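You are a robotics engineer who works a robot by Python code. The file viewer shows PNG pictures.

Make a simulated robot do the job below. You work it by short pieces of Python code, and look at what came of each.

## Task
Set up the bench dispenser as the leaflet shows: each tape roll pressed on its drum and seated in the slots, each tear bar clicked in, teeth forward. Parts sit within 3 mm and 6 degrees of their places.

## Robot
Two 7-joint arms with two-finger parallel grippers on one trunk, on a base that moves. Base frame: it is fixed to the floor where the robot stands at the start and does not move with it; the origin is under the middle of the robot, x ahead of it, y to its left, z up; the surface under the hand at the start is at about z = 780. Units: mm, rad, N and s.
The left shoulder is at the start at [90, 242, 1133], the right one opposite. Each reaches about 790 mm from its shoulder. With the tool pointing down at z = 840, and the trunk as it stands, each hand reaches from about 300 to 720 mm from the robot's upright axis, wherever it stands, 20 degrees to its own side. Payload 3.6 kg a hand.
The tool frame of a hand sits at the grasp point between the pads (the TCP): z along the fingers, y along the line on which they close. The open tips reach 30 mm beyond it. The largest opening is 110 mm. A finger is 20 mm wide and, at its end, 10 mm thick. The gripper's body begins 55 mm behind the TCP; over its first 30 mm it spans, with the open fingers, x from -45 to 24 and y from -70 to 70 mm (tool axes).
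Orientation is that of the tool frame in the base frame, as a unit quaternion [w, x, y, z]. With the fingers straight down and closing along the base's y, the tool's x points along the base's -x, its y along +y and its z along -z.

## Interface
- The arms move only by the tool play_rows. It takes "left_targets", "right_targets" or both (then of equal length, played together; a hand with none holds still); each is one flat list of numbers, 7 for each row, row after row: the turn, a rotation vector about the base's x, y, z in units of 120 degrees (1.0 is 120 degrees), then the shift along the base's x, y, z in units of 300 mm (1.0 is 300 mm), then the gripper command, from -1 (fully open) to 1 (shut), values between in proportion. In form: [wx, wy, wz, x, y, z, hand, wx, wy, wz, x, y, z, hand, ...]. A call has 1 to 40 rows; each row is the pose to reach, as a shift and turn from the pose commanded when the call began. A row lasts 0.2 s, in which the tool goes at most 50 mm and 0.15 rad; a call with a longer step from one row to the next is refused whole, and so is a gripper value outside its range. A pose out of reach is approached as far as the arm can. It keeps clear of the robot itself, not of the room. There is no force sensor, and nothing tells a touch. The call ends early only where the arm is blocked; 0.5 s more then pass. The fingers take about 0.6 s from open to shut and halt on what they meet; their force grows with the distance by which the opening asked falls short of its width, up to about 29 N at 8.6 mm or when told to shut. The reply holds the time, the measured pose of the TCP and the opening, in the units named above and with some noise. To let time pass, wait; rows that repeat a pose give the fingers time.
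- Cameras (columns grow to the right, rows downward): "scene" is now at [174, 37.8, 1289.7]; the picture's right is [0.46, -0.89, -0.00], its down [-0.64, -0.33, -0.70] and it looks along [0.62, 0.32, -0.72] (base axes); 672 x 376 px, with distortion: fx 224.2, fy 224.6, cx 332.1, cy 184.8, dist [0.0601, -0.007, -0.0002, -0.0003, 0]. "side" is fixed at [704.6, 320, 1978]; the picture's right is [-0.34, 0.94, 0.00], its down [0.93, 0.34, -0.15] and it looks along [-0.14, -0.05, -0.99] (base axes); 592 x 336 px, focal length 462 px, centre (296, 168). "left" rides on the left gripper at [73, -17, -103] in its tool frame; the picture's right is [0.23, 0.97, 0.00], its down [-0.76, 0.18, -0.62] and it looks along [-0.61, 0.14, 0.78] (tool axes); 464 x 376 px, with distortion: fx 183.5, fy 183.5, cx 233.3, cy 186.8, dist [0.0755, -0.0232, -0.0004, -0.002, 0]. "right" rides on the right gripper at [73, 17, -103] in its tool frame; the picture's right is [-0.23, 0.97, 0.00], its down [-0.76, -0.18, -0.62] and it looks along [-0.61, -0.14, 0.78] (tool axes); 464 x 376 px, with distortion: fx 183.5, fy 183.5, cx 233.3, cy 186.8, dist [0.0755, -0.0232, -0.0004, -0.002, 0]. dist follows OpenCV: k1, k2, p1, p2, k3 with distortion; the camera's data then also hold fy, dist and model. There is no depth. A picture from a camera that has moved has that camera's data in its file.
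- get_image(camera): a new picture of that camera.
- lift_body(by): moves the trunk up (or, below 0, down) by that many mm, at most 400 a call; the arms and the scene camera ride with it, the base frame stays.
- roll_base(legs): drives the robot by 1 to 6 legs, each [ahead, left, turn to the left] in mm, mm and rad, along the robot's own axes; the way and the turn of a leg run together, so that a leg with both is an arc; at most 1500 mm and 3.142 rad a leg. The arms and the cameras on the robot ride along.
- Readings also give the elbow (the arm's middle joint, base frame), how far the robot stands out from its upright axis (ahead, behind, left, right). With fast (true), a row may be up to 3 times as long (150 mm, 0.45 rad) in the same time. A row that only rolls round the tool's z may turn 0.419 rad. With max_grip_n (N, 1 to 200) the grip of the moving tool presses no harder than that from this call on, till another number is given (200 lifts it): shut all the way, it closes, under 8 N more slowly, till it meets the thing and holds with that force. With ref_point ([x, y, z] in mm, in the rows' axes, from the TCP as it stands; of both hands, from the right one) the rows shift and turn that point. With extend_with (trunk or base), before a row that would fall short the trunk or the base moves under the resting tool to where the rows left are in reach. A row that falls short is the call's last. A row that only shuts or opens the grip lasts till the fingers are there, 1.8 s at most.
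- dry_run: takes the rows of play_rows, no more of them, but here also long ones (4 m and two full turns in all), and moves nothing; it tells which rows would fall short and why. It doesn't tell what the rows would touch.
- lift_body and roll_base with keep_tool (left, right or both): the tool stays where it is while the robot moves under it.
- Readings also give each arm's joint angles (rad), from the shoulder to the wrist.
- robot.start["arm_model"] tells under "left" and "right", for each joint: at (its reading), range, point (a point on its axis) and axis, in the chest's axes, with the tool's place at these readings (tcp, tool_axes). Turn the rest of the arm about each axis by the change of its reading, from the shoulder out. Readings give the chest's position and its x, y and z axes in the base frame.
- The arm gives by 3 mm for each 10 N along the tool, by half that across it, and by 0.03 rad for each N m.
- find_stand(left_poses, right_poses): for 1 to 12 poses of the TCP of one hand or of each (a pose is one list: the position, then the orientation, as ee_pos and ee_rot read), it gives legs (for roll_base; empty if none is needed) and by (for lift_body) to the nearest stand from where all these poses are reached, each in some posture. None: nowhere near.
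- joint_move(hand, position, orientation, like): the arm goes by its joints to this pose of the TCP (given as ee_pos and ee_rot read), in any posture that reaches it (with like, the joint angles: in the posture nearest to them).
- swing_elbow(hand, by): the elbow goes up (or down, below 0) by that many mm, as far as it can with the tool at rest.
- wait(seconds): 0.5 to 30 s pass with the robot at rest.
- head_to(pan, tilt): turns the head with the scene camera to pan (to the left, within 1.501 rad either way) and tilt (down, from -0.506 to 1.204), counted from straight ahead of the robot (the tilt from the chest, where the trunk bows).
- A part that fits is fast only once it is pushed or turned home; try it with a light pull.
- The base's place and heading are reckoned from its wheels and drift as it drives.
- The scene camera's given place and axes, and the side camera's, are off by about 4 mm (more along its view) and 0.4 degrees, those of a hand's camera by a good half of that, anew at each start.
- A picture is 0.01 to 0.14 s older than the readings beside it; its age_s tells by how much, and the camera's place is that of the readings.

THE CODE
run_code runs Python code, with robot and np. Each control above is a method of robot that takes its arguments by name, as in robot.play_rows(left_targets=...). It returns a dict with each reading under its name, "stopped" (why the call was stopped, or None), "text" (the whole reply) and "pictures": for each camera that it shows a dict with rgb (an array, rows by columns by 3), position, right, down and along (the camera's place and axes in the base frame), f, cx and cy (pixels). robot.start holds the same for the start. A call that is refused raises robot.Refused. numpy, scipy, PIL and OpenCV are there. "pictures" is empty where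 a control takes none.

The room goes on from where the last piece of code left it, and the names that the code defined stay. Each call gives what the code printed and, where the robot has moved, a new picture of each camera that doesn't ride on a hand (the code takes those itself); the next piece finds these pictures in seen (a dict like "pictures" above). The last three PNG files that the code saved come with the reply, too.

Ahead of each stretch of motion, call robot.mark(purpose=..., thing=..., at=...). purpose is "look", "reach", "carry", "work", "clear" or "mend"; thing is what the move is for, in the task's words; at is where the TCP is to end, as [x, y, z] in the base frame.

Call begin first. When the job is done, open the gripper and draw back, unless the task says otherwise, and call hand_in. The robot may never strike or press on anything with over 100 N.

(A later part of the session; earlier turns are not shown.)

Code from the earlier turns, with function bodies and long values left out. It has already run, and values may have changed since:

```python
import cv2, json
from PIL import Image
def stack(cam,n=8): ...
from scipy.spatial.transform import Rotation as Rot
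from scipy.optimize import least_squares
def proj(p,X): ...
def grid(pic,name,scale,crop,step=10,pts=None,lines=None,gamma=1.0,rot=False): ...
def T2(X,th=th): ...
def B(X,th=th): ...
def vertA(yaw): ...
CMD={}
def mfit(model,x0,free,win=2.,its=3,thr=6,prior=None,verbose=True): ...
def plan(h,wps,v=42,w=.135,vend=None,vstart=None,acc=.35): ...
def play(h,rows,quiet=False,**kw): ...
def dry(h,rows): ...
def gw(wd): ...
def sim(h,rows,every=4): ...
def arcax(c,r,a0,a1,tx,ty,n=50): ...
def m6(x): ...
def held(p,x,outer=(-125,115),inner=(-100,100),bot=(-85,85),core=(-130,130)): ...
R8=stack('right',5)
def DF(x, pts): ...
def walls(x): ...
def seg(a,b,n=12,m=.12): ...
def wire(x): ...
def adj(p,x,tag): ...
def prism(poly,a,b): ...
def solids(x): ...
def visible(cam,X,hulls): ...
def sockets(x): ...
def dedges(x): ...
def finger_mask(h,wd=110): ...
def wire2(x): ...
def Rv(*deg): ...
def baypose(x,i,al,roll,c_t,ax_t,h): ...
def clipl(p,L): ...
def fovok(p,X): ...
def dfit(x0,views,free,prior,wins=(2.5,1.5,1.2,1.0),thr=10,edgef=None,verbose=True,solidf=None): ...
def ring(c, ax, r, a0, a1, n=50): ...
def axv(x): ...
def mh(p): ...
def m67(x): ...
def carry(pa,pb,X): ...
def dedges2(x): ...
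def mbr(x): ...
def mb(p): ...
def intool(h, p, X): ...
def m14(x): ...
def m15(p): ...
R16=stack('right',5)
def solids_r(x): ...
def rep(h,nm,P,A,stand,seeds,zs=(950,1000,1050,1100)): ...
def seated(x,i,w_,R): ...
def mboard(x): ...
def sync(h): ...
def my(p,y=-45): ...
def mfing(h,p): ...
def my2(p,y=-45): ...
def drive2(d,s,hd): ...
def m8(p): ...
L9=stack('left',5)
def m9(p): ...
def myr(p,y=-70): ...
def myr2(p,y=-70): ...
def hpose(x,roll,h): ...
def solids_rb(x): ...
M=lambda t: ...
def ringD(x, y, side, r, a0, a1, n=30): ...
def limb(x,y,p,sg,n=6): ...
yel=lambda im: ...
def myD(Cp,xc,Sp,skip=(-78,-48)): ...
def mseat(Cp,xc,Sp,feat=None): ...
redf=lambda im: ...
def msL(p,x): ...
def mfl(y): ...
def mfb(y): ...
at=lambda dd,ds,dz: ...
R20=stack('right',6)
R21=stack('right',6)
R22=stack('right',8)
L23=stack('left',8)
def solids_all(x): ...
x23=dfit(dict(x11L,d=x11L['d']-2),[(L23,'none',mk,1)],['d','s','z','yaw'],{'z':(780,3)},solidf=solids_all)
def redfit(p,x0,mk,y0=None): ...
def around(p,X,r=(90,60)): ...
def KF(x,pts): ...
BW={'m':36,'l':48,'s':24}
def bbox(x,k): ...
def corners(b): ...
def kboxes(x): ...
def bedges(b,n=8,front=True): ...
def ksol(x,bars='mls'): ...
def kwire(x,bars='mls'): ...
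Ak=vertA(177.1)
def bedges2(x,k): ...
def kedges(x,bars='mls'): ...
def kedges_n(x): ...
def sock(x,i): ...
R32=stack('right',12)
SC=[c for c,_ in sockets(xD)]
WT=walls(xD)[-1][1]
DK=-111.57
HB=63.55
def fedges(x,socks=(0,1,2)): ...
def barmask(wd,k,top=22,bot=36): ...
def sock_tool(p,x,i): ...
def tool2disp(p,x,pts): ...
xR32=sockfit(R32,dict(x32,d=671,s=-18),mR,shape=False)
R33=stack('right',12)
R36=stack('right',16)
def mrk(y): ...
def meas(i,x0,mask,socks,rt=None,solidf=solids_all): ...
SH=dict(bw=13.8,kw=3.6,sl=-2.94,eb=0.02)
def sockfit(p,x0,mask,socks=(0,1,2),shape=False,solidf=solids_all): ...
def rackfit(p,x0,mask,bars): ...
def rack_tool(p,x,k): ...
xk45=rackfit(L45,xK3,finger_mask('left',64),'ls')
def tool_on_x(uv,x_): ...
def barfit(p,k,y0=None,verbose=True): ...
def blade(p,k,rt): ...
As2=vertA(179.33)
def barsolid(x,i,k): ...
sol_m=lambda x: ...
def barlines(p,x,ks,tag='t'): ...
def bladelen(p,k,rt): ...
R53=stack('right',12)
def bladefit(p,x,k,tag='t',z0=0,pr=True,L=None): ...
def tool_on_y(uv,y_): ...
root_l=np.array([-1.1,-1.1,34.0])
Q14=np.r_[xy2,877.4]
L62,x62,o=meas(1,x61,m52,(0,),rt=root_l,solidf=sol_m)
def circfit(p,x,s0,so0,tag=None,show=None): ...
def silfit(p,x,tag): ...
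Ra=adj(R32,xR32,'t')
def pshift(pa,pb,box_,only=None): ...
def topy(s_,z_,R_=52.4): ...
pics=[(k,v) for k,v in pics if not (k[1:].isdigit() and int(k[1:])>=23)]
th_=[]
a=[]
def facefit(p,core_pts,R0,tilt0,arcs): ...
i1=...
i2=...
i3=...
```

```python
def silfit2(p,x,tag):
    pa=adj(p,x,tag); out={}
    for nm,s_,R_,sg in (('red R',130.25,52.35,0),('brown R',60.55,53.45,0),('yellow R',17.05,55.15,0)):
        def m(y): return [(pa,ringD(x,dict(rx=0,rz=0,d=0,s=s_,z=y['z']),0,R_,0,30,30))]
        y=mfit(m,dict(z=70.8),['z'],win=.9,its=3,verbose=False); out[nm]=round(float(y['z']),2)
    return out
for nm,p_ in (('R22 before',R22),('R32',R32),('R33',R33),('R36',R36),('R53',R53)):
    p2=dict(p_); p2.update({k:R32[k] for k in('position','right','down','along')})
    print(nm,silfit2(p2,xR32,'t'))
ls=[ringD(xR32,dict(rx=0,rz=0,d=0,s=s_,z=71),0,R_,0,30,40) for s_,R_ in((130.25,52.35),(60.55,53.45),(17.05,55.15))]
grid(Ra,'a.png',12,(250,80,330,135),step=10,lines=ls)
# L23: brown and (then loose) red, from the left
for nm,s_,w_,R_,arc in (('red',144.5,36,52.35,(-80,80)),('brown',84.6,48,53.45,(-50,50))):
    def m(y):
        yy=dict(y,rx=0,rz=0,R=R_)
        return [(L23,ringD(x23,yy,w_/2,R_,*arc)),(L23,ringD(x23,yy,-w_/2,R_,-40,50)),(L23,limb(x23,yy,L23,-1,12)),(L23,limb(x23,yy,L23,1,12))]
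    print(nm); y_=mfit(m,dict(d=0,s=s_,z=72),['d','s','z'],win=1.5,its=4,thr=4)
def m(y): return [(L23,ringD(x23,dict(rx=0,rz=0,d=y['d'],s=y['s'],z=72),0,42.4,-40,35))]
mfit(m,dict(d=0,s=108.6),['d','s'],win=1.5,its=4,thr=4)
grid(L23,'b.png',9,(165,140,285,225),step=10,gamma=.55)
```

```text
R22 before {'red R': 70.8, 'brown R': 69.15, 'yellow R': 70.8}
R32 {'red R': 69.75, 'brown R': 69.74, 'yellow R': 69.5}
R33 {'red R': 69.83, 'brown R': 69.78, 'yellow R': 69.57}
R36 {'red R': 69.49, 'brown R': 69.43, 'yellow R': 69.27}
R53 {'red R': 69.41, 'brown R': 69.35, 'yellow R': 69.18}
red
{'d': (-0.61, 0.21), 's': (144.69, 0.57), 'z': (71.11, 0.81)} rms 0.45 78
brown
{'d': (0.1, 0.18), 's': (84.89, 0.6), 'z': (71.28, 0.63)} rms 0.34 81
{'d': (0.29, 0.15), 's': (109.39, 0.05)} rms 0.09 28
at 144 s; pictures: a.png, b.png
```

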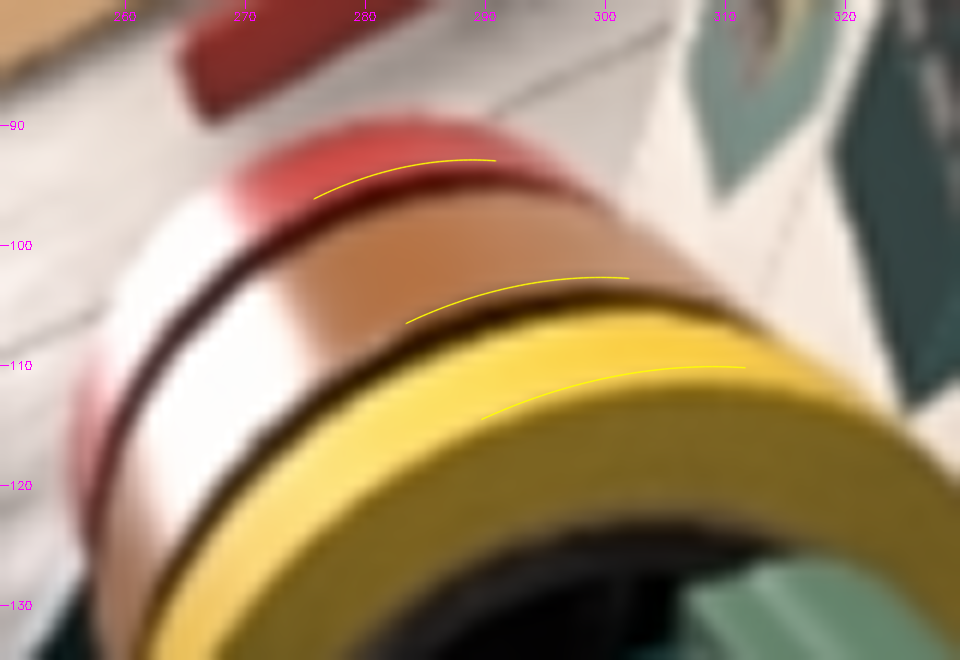

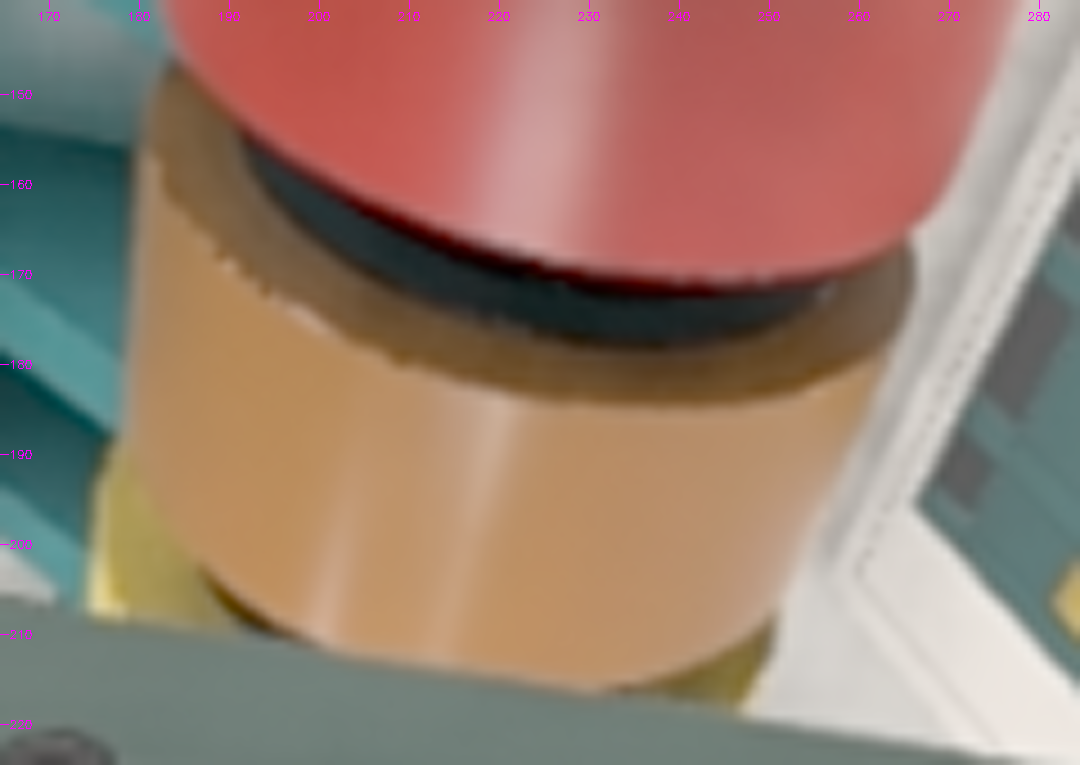

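```python
Pgs=np.array([557.9,479.6,827.3])
robot.mark(purpose='clear',thing='long tear bar',at=B(Q14+[0,0,25]).tolist())
play('left',[(Q14,As2,gw(57))])
L63,x63,o=meas(1,x62,barmask(58,'l',top=20,bot=36),(0,),rt=root_l,solidf=sol_m); barlines(L63,x63,'lm')
rows=plan('left',[(Q14+[0,0,38],As2,gw(57),12),(np.array([574,260,915.]),vertA(178.2),gw(50),60),(Pgs+[2,-10,52],Ak,gw(46),32),(Pgs+[0,0,14],Ak,gw(44),4),(Pgs,Ak,gw(40))],vend=(10,10),vstart=(12,14))
for r_ in rows: print(r_[0].round(1),round((1-r_[2])*55))
sim('left',rows,3); dry('left',rows)
grid(L63,'b.png',6,(160,110,350,210),step=10,gamma=.6)
```

```text
t=144.5 left P=[560.93  68.71 878.8 ] w=56.9 q=[ 1.46  0.41 -1.5   2.21  2.02 -2.09  2.5 ] elbow=[ 603.  354. 1045.] chest z 1134.3
   err pos [-0.47  0.71  1.4 ] rot(deg) [0.13 0.09 0.09]
{'d': 673.96, 's': -19.07, 'z': 778.88, 'yaw': -0.75, 't3': -0.04, 't4': -0.07} rms 0.19 [90]
socket in tool [-0.85 -0.92 34.74] long axis [-0.16 99.99  0.15] down [ -0.08  -0.16 100.  ]
tongue root in dispenser [ 0.27 -0.2   0.73]
l {'bf': -12.31, 'hk': 11.03}
m {'bf': -12.32, 'hk': 10.25}
[561.4  68.  888.8] 57
[561.4  68.1 905.1] 57
[563.   92.5 915.3] 56
[565.7 133.4 915.3] 55
[568.4 174.8 915.2] 53
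[571.  216.3 914.9] 52
[572.  257.7 912.7] 50
[571.1 299.  908.1] 49
[568.6 339.9 901.4] 48
[565.9 380.8 894.4] 48
[563.1 421.6 887.5] 47
[560.3 461.  877.1] 46
[558.5 476.7 852.4] 45
[557.9 479.6 836.6] 43
[557.9 479.6 827.3] 40
2 [563.  92. 915.] 0.0 [ 1.55  0.5  -1.46  2.29  2.14 -2.1   2.5 ] [ 600.  378. 1073.]
5 [571. 216. 915.] 0.0 [ 1.43  0.97 -1.32  2.44  2.14 -2.09  2.16] [ 513.  498. 1073.]
8 [569. 340. 901.] 0.0 [ 1.2   1.43 -1.15  2.42  2.01 -1.86  1.55] [ 389.  567. 1106.]
11 [560. 461. 877.] 0.0 [ 1.1   1.74 -1.22  2.21  1.91 -1.5   0.92] [ 310.  576. 1157.]
14 [558. 480. 827.] 0.0 [ 1.05  1.7  -1.33  2.12  1.76 -1.32  0.82] [ 318.  576. 1148.]
15 rows: every row is in reach
at 144 s; pictures: scene, side, b.png
```

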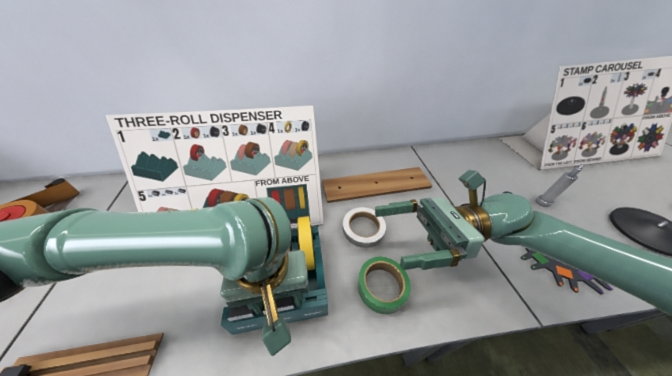

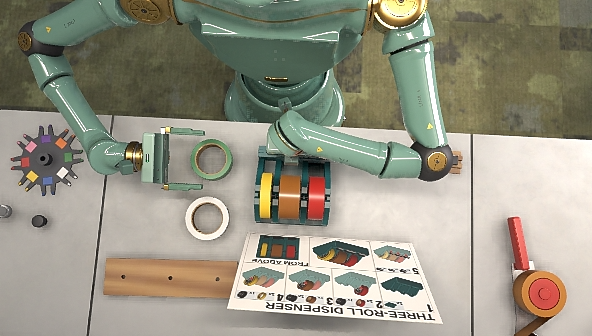

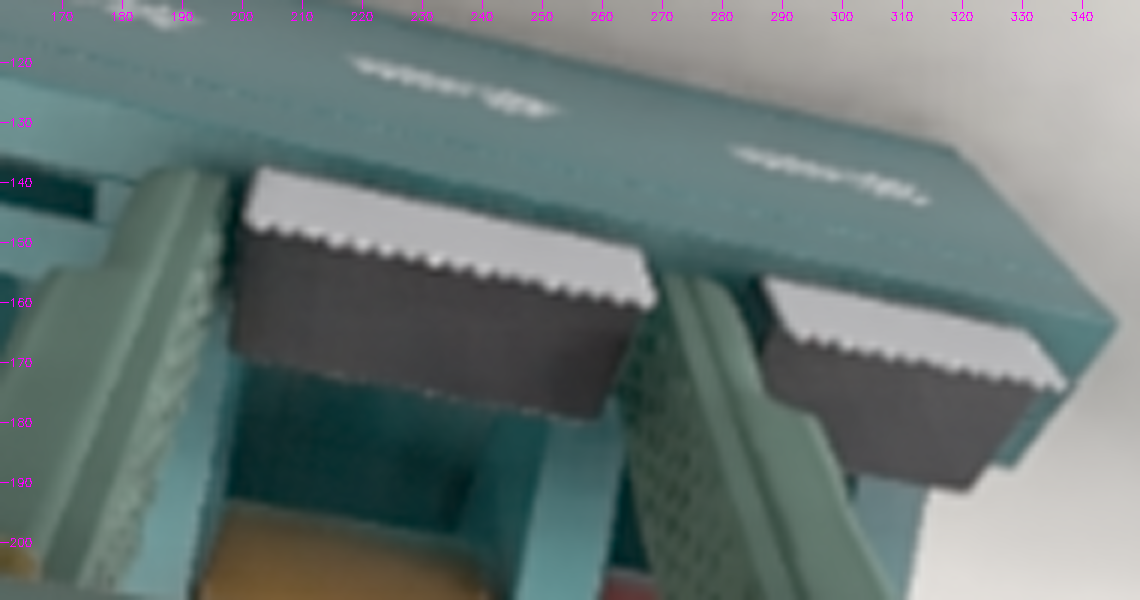

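```python
robot.mark(purpose='reach',thing='short tear bar',at=B(Pgs).tolist())
play('left',rows)
L64=stack('left',10); C64=stack('scene',8)
xk64=rackfit(L64,xk45,finger_mask('left',41),'s'); o64=rack_tool(L64,xk64,'s')
grid(adj(L64,xk64,'t'),'a.png',5,(105,85,365,235),step=10,gamma=.8,lines=kwire(xk64,'s'))
grid(C64,'b.png',8,(205,270,335,345),step=10,gamma=.8)
```

```text
t=147.9 left P=[557.23 479.03 829.2 ] w=39.6 q=[ 1.07  1.7  -1.33  2.11  1.78 -1.35  0.81] elbow=[ 316.  577. 1145.] chest z 1133.8
   err pos [-0.67 -0.57  1.9 ] rot(deg) [-0.09  0.13  0.12]
{'d': 552.57, 's': 389.29, 'z': 781.84, 'yaw': -2.97, 't3': 0.05, 't4': -0.09} rms 0.37 [268]
top [-0.33 -2.25 19.44] root [-0.34 -2.26 33.37]
at 148 s; pictures: scene, side, a.png, b.png
```

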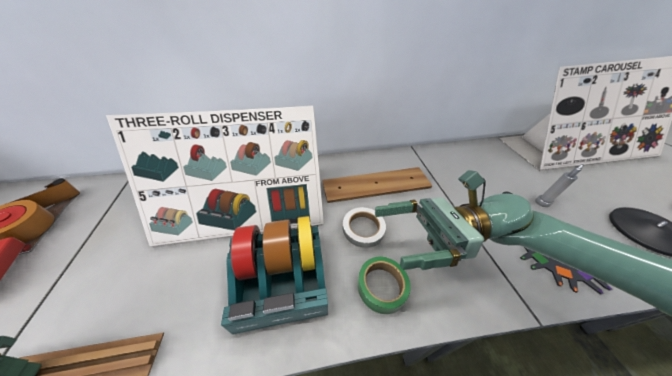

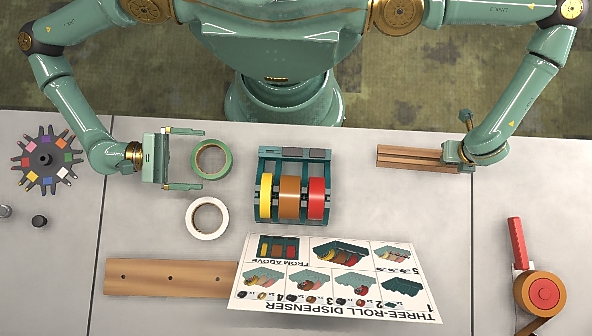

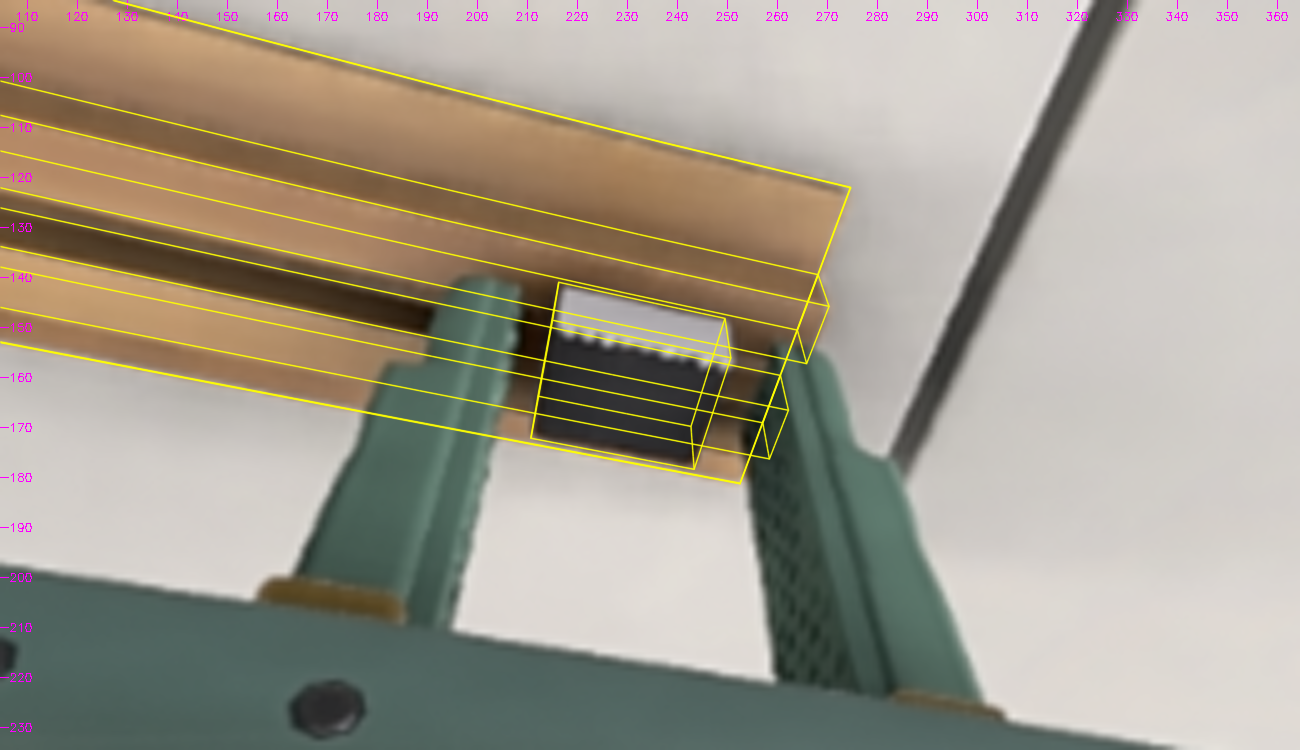

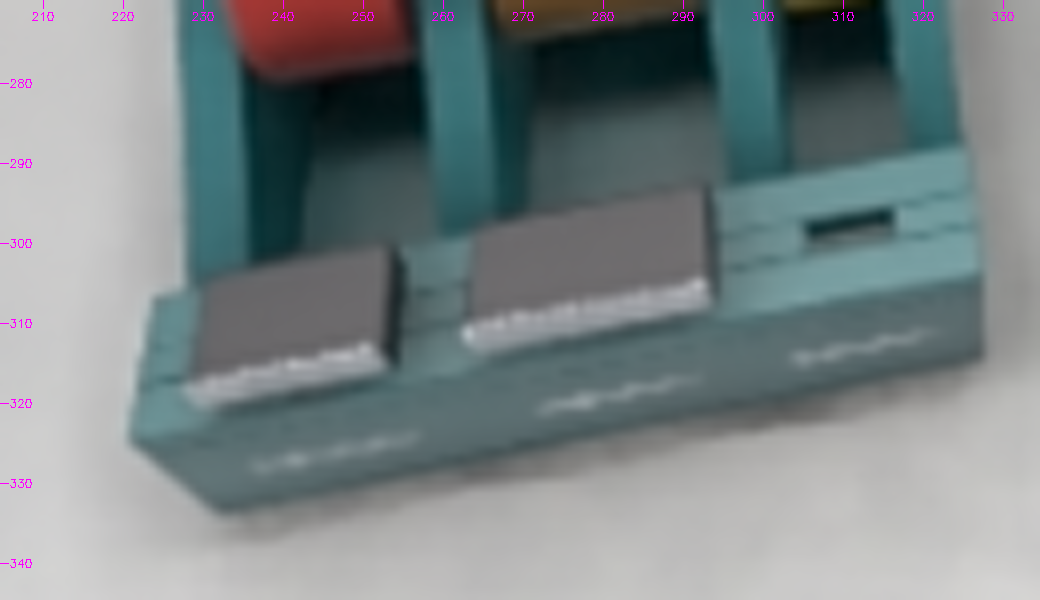

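```python
play('left',[(Pgs,Ak,1)])
L65=stack('left',10)
xk65=rackfit(L65,xk64,finger_mask('left',28),''); o65=rack_tool(L65,xk65,'s')
yb_=blade(L65,'s',o65[1]); bladelen(L65,'s',o65[1])
grid(L65,'a.png',8,(165,105,305,215),step=10,gamma=.8)
Ph3=np.array([561.6,12.0,889.]); Pc=CMD['left'][0]
rows=plan('left',[(Pc+[0,0,24],Ak,1,6),(Pc+[14,-60,85],Ak,1,45),(np.array([574,230,926.]),vertA(178.5),1,50),(Ph3+[0,2,35],As2,1,20),(Ph3,As2,1)],vstart=(10,12),vend=(12,14))
for r_ in rows: print(r_[0].round(1))
sim('left',rows,3); dry('left',rows)
```

```text
t=148.4 left P=[557.64 479.01 828.8 ] w=27.2 q=[ 1.07  1.7  -1.33  2.11  1.78 -1.35  0.81] elbow=[ 316.  577. 1143.] chest z 1133.8
   err pos [-0.26 -0.59  1.5 ] rot(deg) [-0.09  0.13  0.12]
{'d': 552.95, 's': 388.69, 'z': 782.47, 'yaw': -2.97, 't3': 0.01, 't4': -0.31} rms 0.39 [243]
top [ 0.04 -2.61 18.71] root [ 0.07 -2.6  32.63]
blade 11.46 rear -10.95 yaw deg 0.1
s len 25.84 mid -1.04
[557.9 479.6 836.8]
[558.1 478.9 850. ]
[562.1 461.8 869.4]
[567.9 434.  895.1]
[571.7 397.8 911.8]
[572.6 357.9 916.8]
[573.  317.7 919.7]
[573.5 277.6 922.6]
[573.3 237.3 924.7]
[572.  197.1 925.6]
[569.8 156.9 925.3]
[567.5 116.7 925. ]
[565.2  76.5 924.6]
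[563.   37.7 924.2]
[561.7  14.5 913.6]
[561.6  12.6 899.2]
[561.6  12.  889. ]
2 [562. 462. 869.] 0.0 [ 1.11  1.73 -1.24  2.2   1.88 -1.48  0.92] [ 313.  576. 1153.]
5 [573. 358. 917.] 0.0 [ 1.18  1.48 -1.07  2.39  2.08 -1.88  1.48] [ 376.  570. 1115.]
8 [573. 237. 925.] 0.0 [ 1.35  1.03 -1.18  2.44  2.21 -2.17  2.12] [ 494.  512. 1068.]
11 [567. 117. 925.] 0.0 [ 1.49  0.57 -1.37  2.32  2.21 -2.21  2.5 ] [ 587.  401. 1063.]
14 [562.  14. 914.] 0.0 [ 1.51  0.22 -1.44  2.09  2.15 -2.19  2.62] [ 617.  295. 1056.]
16 [562.  12. 889.] 0.0 [ 1.43  0.22 -1.46  2.07  2.07 -2.19  2.6 ] [ 610.  294. 1034.]
17 rows: every row is in reach
at 148 s; pictures: scene, side, a.png
```

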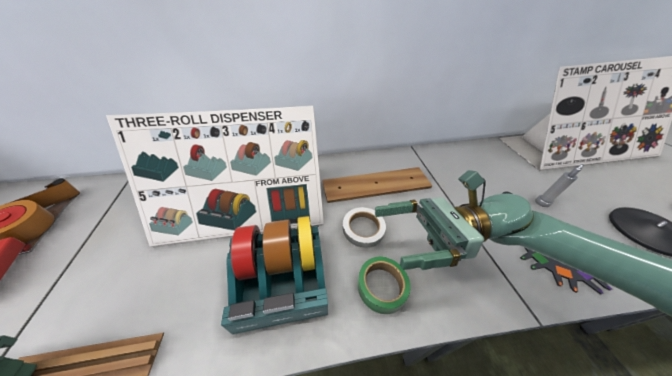

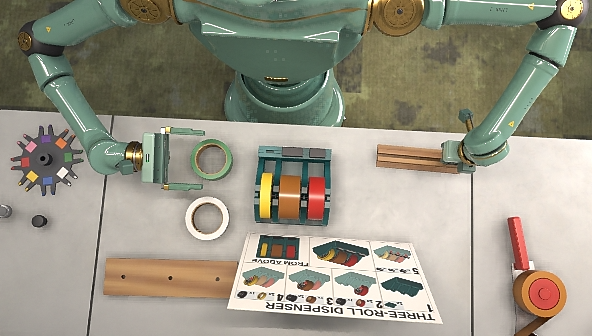

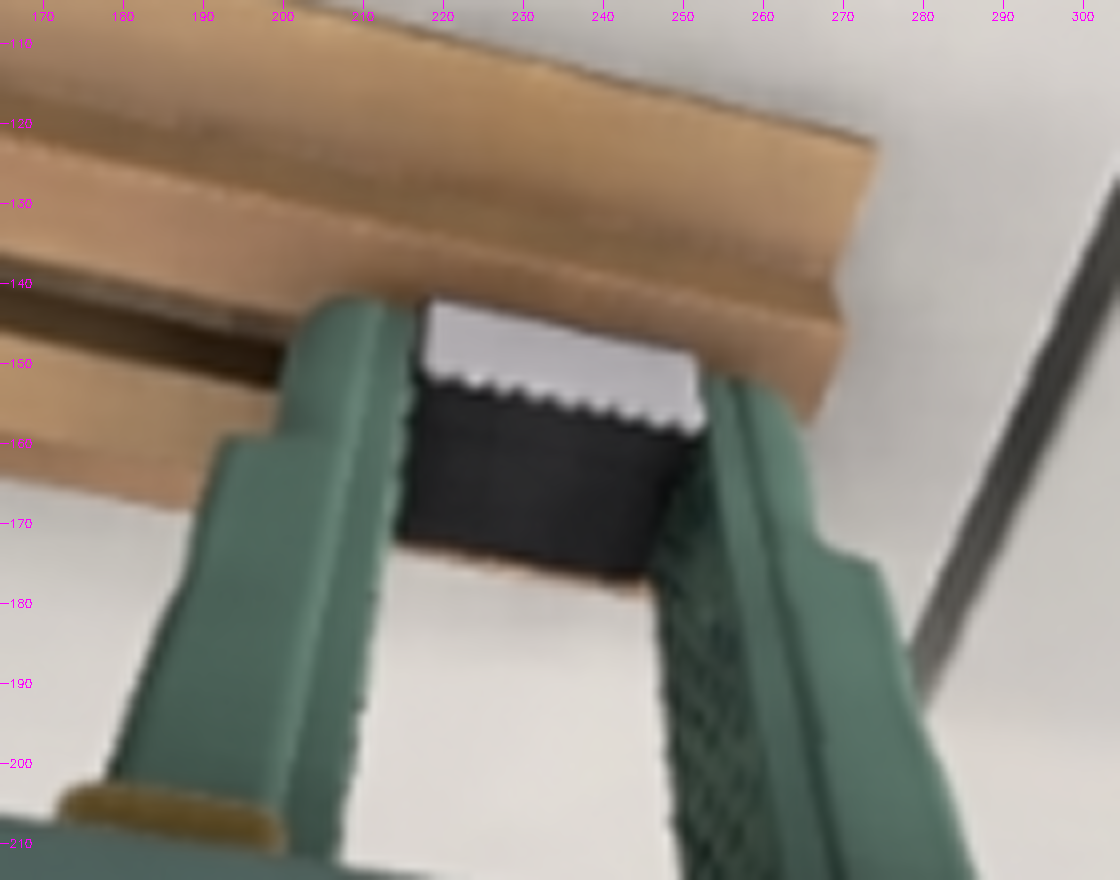

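```python
root_s=np.array([-1.45,-1.05,34.3])
robot.mark(purpose='carry',thing='short tear bar',at=B(Ph3+[0,0,-12]).tolist())
play('left',rows)
sol_ml=lambda x:solids_all(x)+[barsolid(x,2,'m'),barsolid(x,1,'l')]
m28=barmask(28,'s',top=19,bot=35)
L66,x66,o=meas(0,x62,m28,(),rt=root_s,solidf=sol_ml); blade(L66,'s',o65[1]); barlines(L66,x66,'lm')
grid(adj(L66,x66,'t'),'b.png',5,(160,85,420,235),step=20,gamma=.8,lines=fedges(x66,(0,)))
```

```text
t=152.2 left P=[561.64  13.4  889.9 ] w=27.2 q=[ 1.5   0.22 -1.5   2.07  2.07 -2.11  2.56] elbow=[ 612.  295. 1048.] chest z 1134.1
   err pos [0.04 1.4  0.9 ] rot(deg) [ 0.36  0.06 -0.25]
{'d': 673.54, 's': -21.83, 'z': 782.1, 'yaw': -2.67, 't3': 0.01, 't4': -0.0} rms 0.44 [52]
socket in tool [ 2.07 -1.42 42.78] long axis [-2.8  99.95  0.66] down [ -0.12  -0.68 100.  ]
tongue root in dispenser [3.53 0.37 8.47]
blade 11.73 rear -11.23 yaw deg 0.23
l {'bf': -13.69, 'hk': 11.81}
m {'bf': -9.59, 'hk': 11.92}
at 152 s; pictures: scene, side, b.png
```

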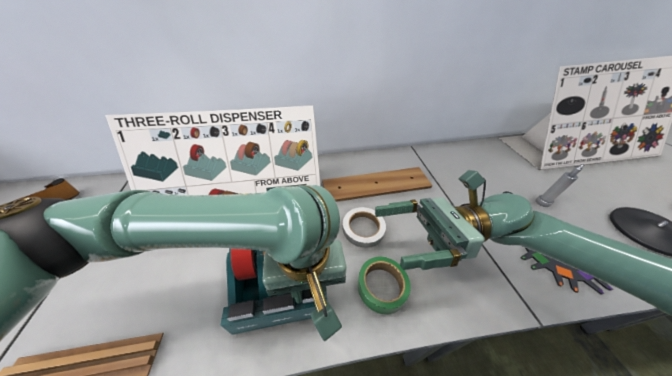

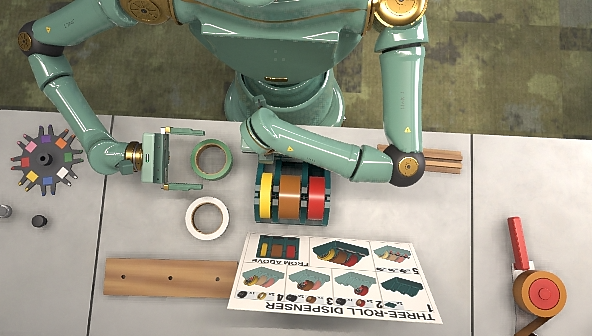

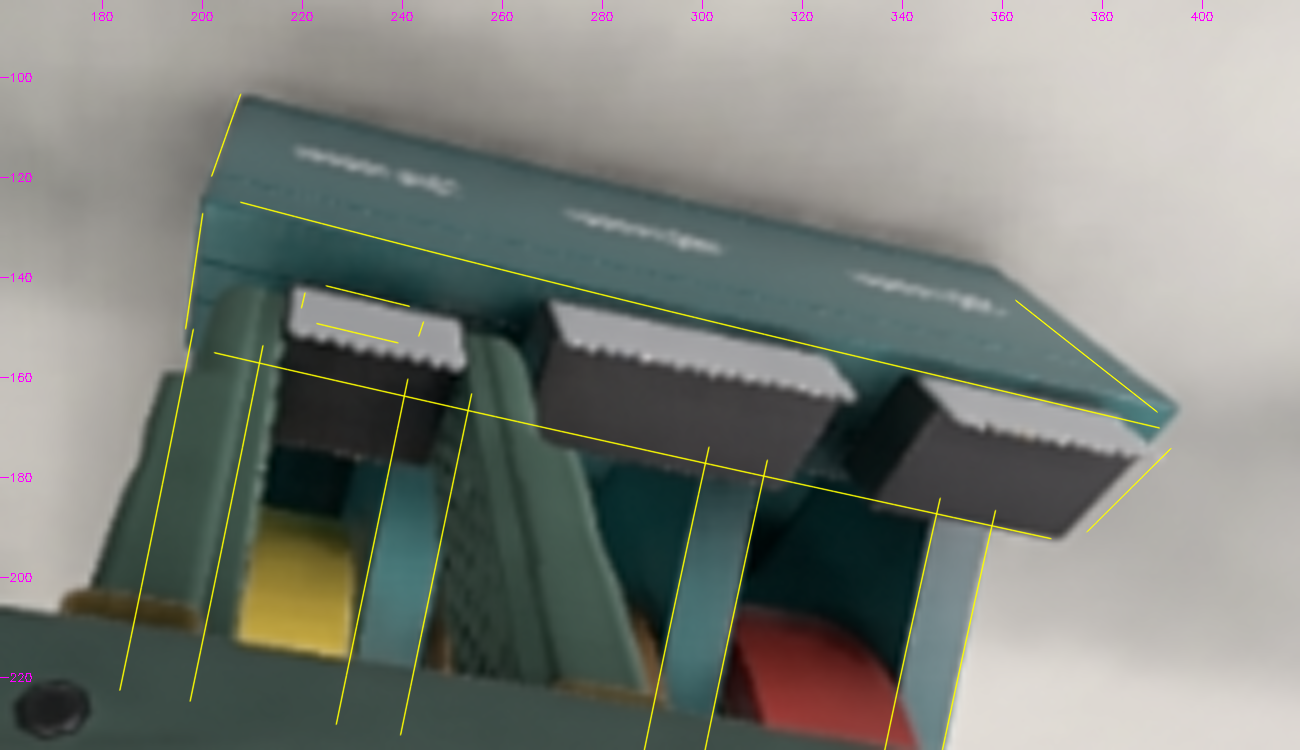

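```python
def gedges(x):
    f,fb=DK-x['bw'],DK+x['bw']; a,b=-x['eb'],WT+x['eb']; hb=HB
    E=[seg((f,a,hb),(f,b,hb),40,.03),seg((f,a,x['z0']),(f,b,x['z0']),20,.03)]
    for s in(a,b): E+=[seg((f,s,hb),(fb,s,hb),10),seg((f,s,0),(f,s,hb),12)]
    for k,i in (('l',1),('m',2)):
        hl=(BW[k]+2.1)/2; d_=DK+x['b'+k]; E+=[seg((d_,SC[i]-hl,hb+5.1),(d_,SC[i]+hl,hb+5.1),16)]
    for a_,b_ in walls(x):
        for s in(a_,b_): E+=[seg((x['fb'],s,x['h1']),(-x['p'],s,x['hp']),8,.1)]
    return [DF(x,e) for e in E]
def barsolid2(x,i,k):
    hl=(BW[k]+3.5)/2; return DF(x,corners((DK-12,DK+11.5,SC[i]-hl,SC[i]+hl,HB,HB+16.5)))
sol2=lambda x:solids_all(x)+[barsolid2(x,2,'m'),barsolid2(x,1,'l')]
# calibrate the foot line on the well-fitted middle view
xc_=dfit(dict(x63,z0=0,bl=-12.34,bm=-12.34),[(L63,'t',finger_mask('left',57),1)],['z0','bl','bm'],{'z0':(0,5)},wins=(1.5,1.,1.),thr=8,edgef=gedges,solidf=sol2)
def gfit(p,x0,mask,wins=(2,1.5,1.,1.)):
    x=dict(x0); x.update(SH); x.update({k:xc_[k] for k in('z0','bl','bm')}); [x.update({'t'+str(i):0}) for i in range(6)]
    return dfit(x,[(p,'t',mask,1)],['d','s','z','yaw','t3','t4'],{'t3':(0,.25),'t4':(0,.25)},wins=wins,thr=8,edgef=gedges,solidf=sol2)
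def init4(p,x0,uv):
    X=[(DK-13.8,0,HB),(DK-13.8,WT,HB),(DK-13.8,0,0),(DK-13.8,WT,0)]
    def f(v): 
        y=dict(x0,d=v[0],s=v[1],z=v[2]); return (proj(p,DF(y,X))-np.array(uv)).ravel()
    s=least_squares(f,[x0['d'],x0['s'],x0['z']]); print(s.x,s.fun); return dict(x0,d=s.x[0],s=s.x[1],z=s.x[2])
xi=init4(L66,x62,[(200,124.3),(395.3,166),(208,103.3),(358.5,138)])
x66=gfit(L66,xi,m28); sock_tool(L66,x66,0); print(tool2disp(L66,x66,[root_s])-[DK,SC[0],HB])
xx=gfit(L63,x63,finger_mask('left',57)); sock_tool(L63,xx,1); sock_tool(L63,x63,1)
grid(adj(L66,x66,'t'),'b.png',5,(160,85,420,235),step=20,gamma=.8,lines=gedges(x66)+fedges(x66,(0,))[6:10])
```

```text
{'z0': -0.2, 'bl': -12.42, 'bm': -12.41} rms 0.17 [135]
[673.63 -18.27 777.76] [ 0.16  0.37  0.05 -0.03 -0.2  -0.25 -0.08 -0.22]
{'d': 673.61, 's': -18.91, 'z': 778.44, 'yaw': -0.96, 't3': -0.05, 't4': -0.06} rms 0.25 [131]
socket in tool [ 0.34 -1.67 46.47] long axis [ 0.18 99.99  0.53] down [ -0.04  -0.55 100.  ]
[[ 1.81  0.51 12.17]]
{'d': 673.97, 's': -18.88, 'z': 778.94, 'yaw': -0.73, 't3': 0.01, 't4': -0.06} rms 0.16 [135]
socket in tool [-0.85 -0.88 34.7 ] long axis [-0.12 99.99  0.24] down [ -0.07  -0.25 100.  ]
socket in tool [-0.85 -0.92 34.74] long axis [-0.16 99.99  0.15] down [ -0.08  -0.16 100.  ]
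at 152 s; pictures: b.png
```

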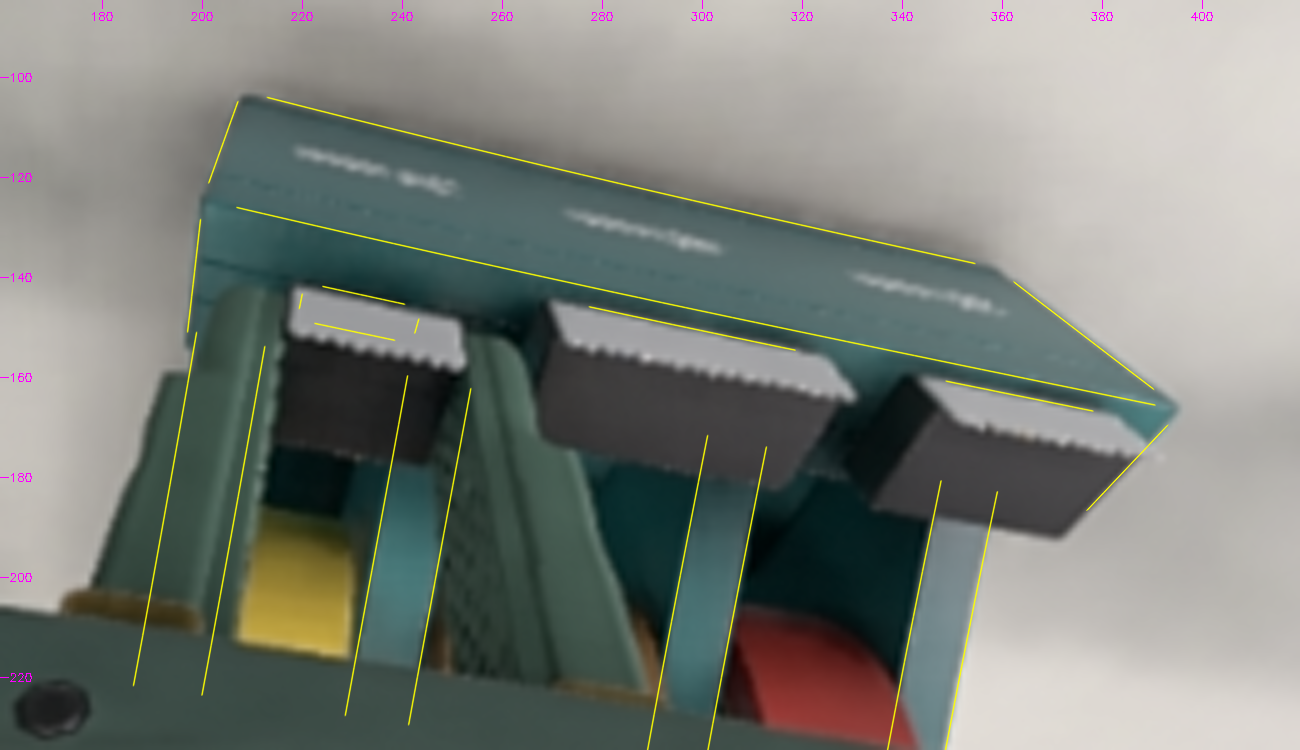

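```python
root_s=np.array([-1.3,-1.05,34.3])
def meas3(x0,mask=None):
    p=stack('left',10); x=gfit(p,x0,m28 if mask is None else mask,wins=(2.5,2,1.5,1.,1.)); sock_tool(p,x,0)
    o=(tool2disp(p,x,[root_s])-[DK,SC[0],HB])[0]; print('tongue root in dispenser',o); return p,x,o
U1=Ph3+[-1.4,-.4,-1.]
play('left',[(U1,As2,1)])
L67,x67_,o=meas3(x66)
```

```text
t=152.7 left P=[559.46  13.47 890.9 ] w=27.2 q=[ 1.5   0.22 -1.5   2.07  2.07 -2.11  2.56] elbow=[ 613.  294. 1050.] chest z 1134.1
   err pos [-0.74  1.87  2.9 ] rot(deg) [ 0.36  0.06 -0.25]
{'d': 673.57, 's': -18.15, 'z': 778.4, 'yaw': -0.84, 't3': -0.04, 't4': -0.07} rms 0.27 [133]
socket in tool [-1.41 -1.   46.17] long axis [  0.25 100.     0.44] down [  0.05  -0.46 100.  ]
tongue root in dispenser [-0.11 -0.14 11.86]
at 153 s; pictures: scene, side
```

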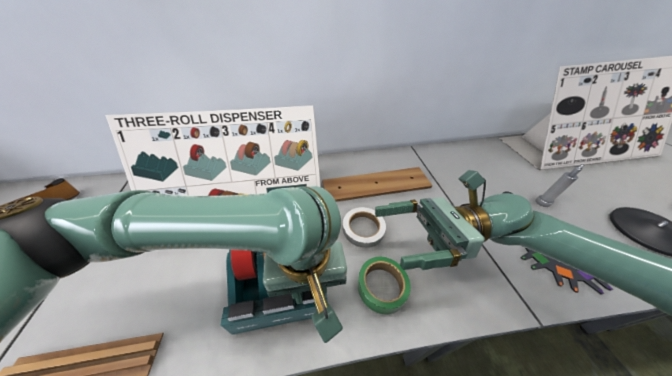

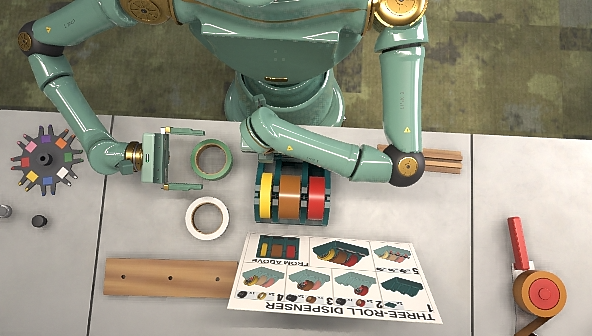

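```python
U2=U1+[0,0,-6]
play('left',[(U1+[0,0,-2.5],As2,1),(U2,As2,1)])
p=stack('left',10)
best=None
for dz in (0,):
    x68=gfit(p,dict(x67_),m28,wins=(3,2,1.5,1.,1.))
L68=p; sock_tool(p,x68,0); print(tool2disp(p,x68,[root_s])-[DK,SC[0],HB])
grid(adj(L68,x68,'t'),'b.png',5,(160,85,420,235),step=20,gamma=.8,lines=gedges(x68))
```

```text
t=153.6 left P=[561.21  13.02 881.5 ] w=27.2 q=[ 1.46  0.22 -1.5   2.07  2.05 -2.13  2.57] elbow=[ 612.  295. 1038.] chest z 1134.6
   err pos [ 1.01  1.42 -0.5 ] rot(deg) [0.38 0.17 0.21]
{'d': 674.18, 's': -17.75, 'z': 779.04, 'yaw': -0.78, 't3': -0.01, 't4': -0.1} rms 0.23 [120]
socket in tool [-1.16 -1.11 38.86] long axis [ -0.44 100.     0.38] down [ -0.14  -0.4  100.  ]
[[0.13 0.03 4.57]]
at 154 s; pictures: scene, side, b.png
```

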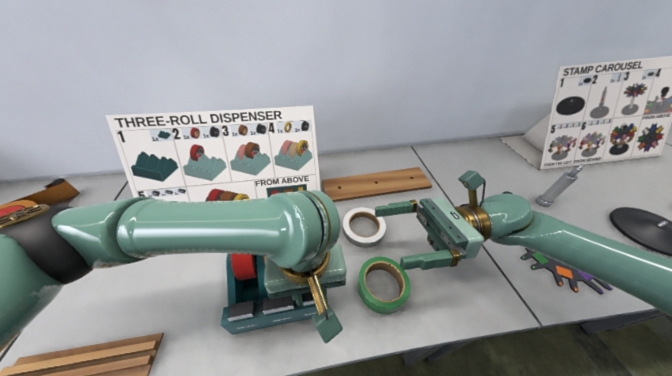

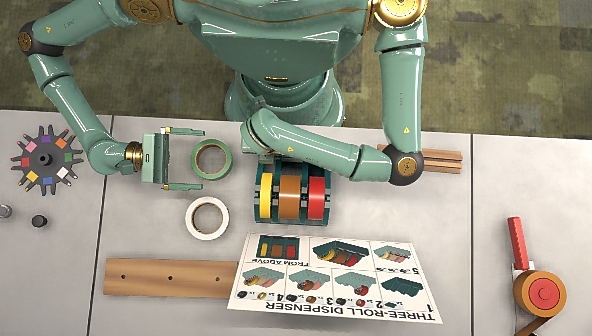

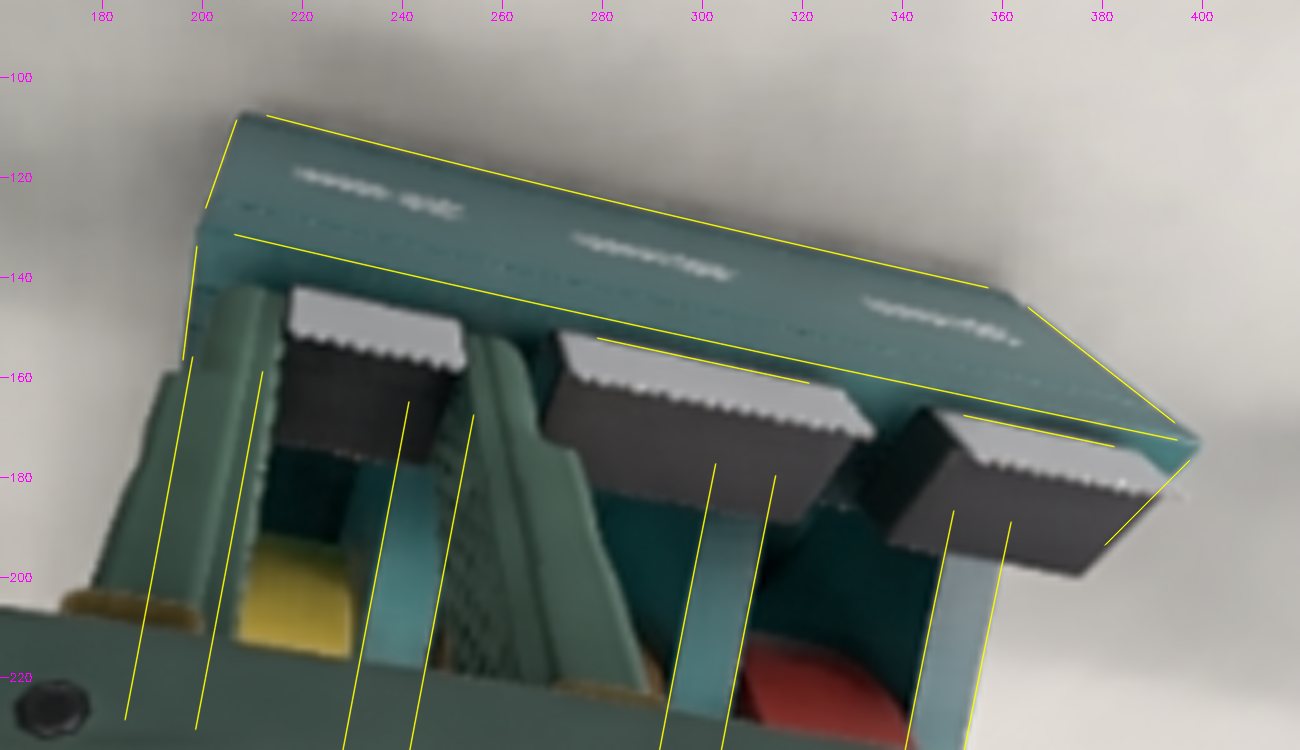

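```python
xy=U2[:2]
robot.mark(purpose='work',thing='short tear bar',at=B(np.r_[xy,876.8]).tolist())
play('left',[(np.r_[xy,z_],As2,1) for z_ in(878.5,875.3,872.8,870.8)])
L69,x69,o=meas3(x68); barlines(L69,x69,'slm'); bladefit(L69,x69,'s'); blade(L69,'s',o65[1])
grid(adj(L69,x69,'t'),'b.png',5,(160,85,420,235),step=20,gamma=.8)
```

```text
t=154.4 left P=[559.49  11.57 877.5 ] w=27.2 q=[ 1.45  0.22 -1.5   2.06  2.02 -2.12  2.56] elbow=[ 610.  295. 1038.] chest z 1134.4
   err pos [-0.71 -0.03  6.7 ] rot(deg) [ 0.23 -0.04  0.32]
{'d': 672.86, 's': -17.43, 'z': 778.36, 'yaw': -0.71, 't3': -0.0, 't4': -0.13} rms 0.22 [115]
socket in tool [-1.86 -0.63 35.05] long axis [ -0.4  100.     0.18] down [  0.29  -0.2  100.01]
tongue root in dispenser [-0.56 -0.45  0.72]
s {'bf': -12.41, 'hk': 10.78}
l {'bf': -12.39, 'hk': 10.73}
m {'bf': -12.42, 'hk': 10.39}
   s {'d': -1.24, 's': -0.51, 'z': 1.77, 'yw': -0.25}
blade 11.59 rear -10.99 yaw deg 1.13
at 154 s; pictures: scene, side, b.png
```

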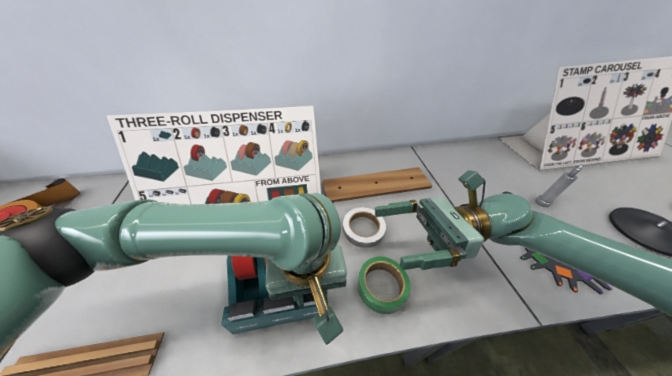

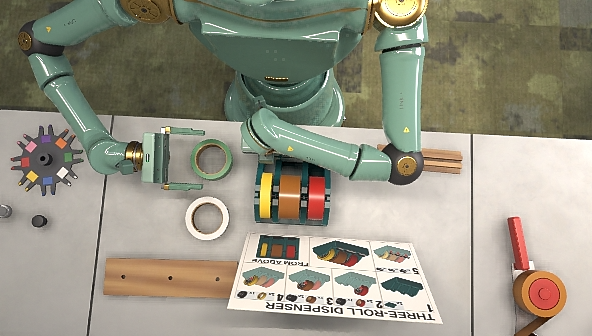

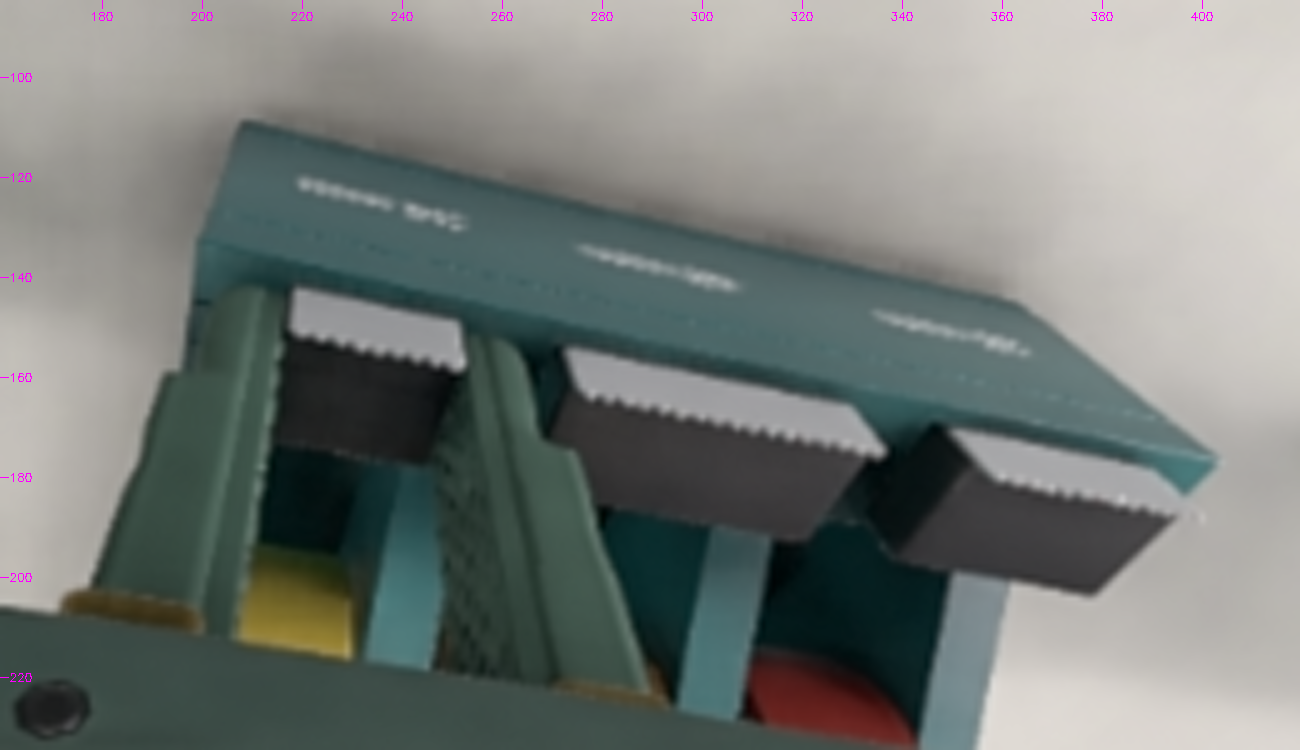

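```python
xy2=xy+[-.4,-.3]; U3=np.r_[xy2,878.4]
robot.mark(purpose='work',thing='short tear bar',at=B(U3).tolist())
play('left',[(np.r_[xy2,875.],As2,1),(U3,As2,1)])
L70,x70,o=meas3(x69); barlines(L70,x70,'slm')
print(np.abs(L70['rgb']-L69['rgb'])[100:200,190:400].mean())
```

```text
t=155.1 left P=[559.58  11.54 877.5 ] w=27.2 q=[ 1.46  0.22 -1.51  2.06  2.03 -2.12  2.57] elbow=[ 611.  295. 1038.] chest z 1134.8
   err pos [-0.22  0.24 -0.9 ] rot(deg) [ 0.34 -0.05  0.32]
{'d': 672.98, 's': -17.5, 'z': 778.43, 'yaw': -0.7, 't3': -0.0, 't4': -0.17} rms 0.24 [115]
socket in tool [-1.87 -0.68 35.05] long axis [ -0.41 100.     0.34] down [  0.22  -0.36 100.  ]
tongue root in dispenser [-0.56 -0.41  0.73]
s {'bf': -12.41, 'hk': 10.79}
l {'bf': -12.39, 'hk': 10.62}
m {'bf': -12.41, 'hk': 10.35}
0.9382793650793649
at 155 s; pictures: scene, side
```

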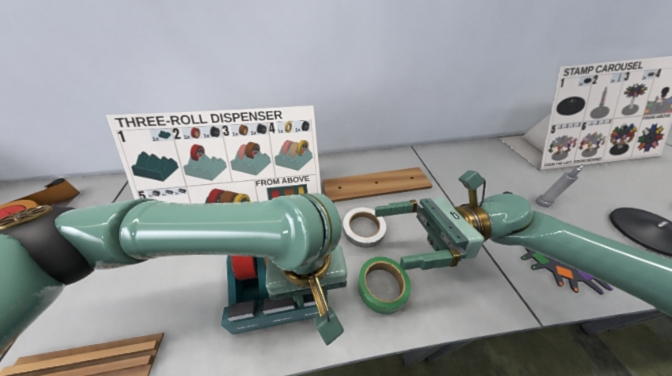

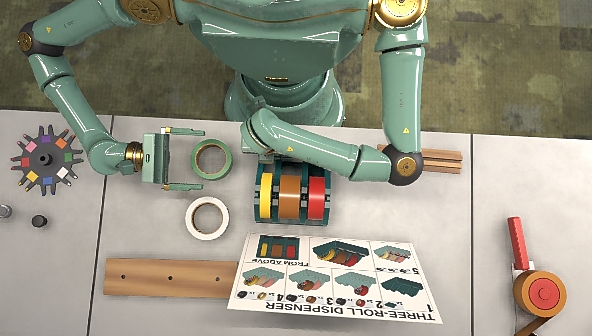

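```python
Pend=np.array([590,320,985.])
robot.mark(purpose='clear',thing='short tear bar',at=B(Pend).tolist())
play('left',[(U3,As2,gw(33.5))],quiet=True)
L71,x71,o=meas3(x70,barmask(34,'s',top=19,bot=36)); barlines(L71,x71,'slm')
rows=plan('left',[(U3+[0,0,30],As2,gw(33.5),4),(U3+[4,12,68],As2,gw(45),28),(Pend,vertA(177),-1)],vstart=(12,14))
for r_ in rows: print(r_[0].round(1),round((1-r_[2])*55))
sim('left',rows,3)
play('left',rows)
C72=stack('scene',10); S72=stack('side',10); L72=stack('left',10); R72=stack('right',10)
grid(C72,'a.png',7,(210,200,340,340),step=10)
grid(S72,'b.png',9,(245,135,345,235),step=10)
grid(L72,'c.png',4,(0,10,260,230),step=20,gamma=.75)
```

```text
{'d': 673.63, 's': -18.04, 'z': 777.94, 'yaw': -0.86, 't3': -0.04, 't4': -0.09} rms 0.24 [115]
socket in tool [-1.9   1.49 35.78] long axis [-0.48 99.99  0.48] down [  0.22  -0.5  100.  ]
tongue root in dispenser [-0.57 -2.57  1.44]
s {'bf': -12.38, 'hk': 10.9}
l {'bf': -12.39, 'hk': 10.71}
m {'bf': -12.42, 'hk': 10.34}
[559.8  11.3 889.3] 34
[559.8  11.3 904.2] 34
[562.1  18.5 930.5] 40
[566.1  49.6 949.8] 51
[569.6  88.9 954.9] 59
[573.1 128.1 960. ] 68
[576.5 167.4 965.1] 77
[580.  206.6 970.3] 85
[583.5 245.9 975.4] 94
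[586.7 282.9 980.2] 102
[588.9 307.9 983.4] 107
[590. 320. 985.] 110
2 [562.  18. 930.] 0.0 [ 1.59  0.24 -1.46  2.1   2.19 -2.12  2.6 ] [ 622.  299. 1082.]
5 [573. 128. 960.] 0.0 [ 1.63  0.62 -1.36  2.33  2.33 -2.16  2.45] [ 588.  413. 1101.]
8 [583. 246. 975.] 0.0 [ 1.56  1.06 -1.21  2.4   2.42 -2.21  2.11] [ 498.  516. 1107.]
11 [590. 320. 985.] 0.0 [ 1.49  1.3  -1.1   2.36  2.44 -2.21  1.8 ] [ 430.  554. 1116.]
t=158.6 left P=[588.26 320.53 985.5 ] w=110.2 q=[ 1.5   1.3  -1.1   2.35  2.45 -2.21  1.8 ] elbow=[ 427.  554. 1116.] chest z 1136.1
   err pos [-1.74  0.53  0.5 ] rot(deg) [ 0.2  -0.15  0.22]
at 159 s; pictures: scene, side, a.png, b.png, c.png
```

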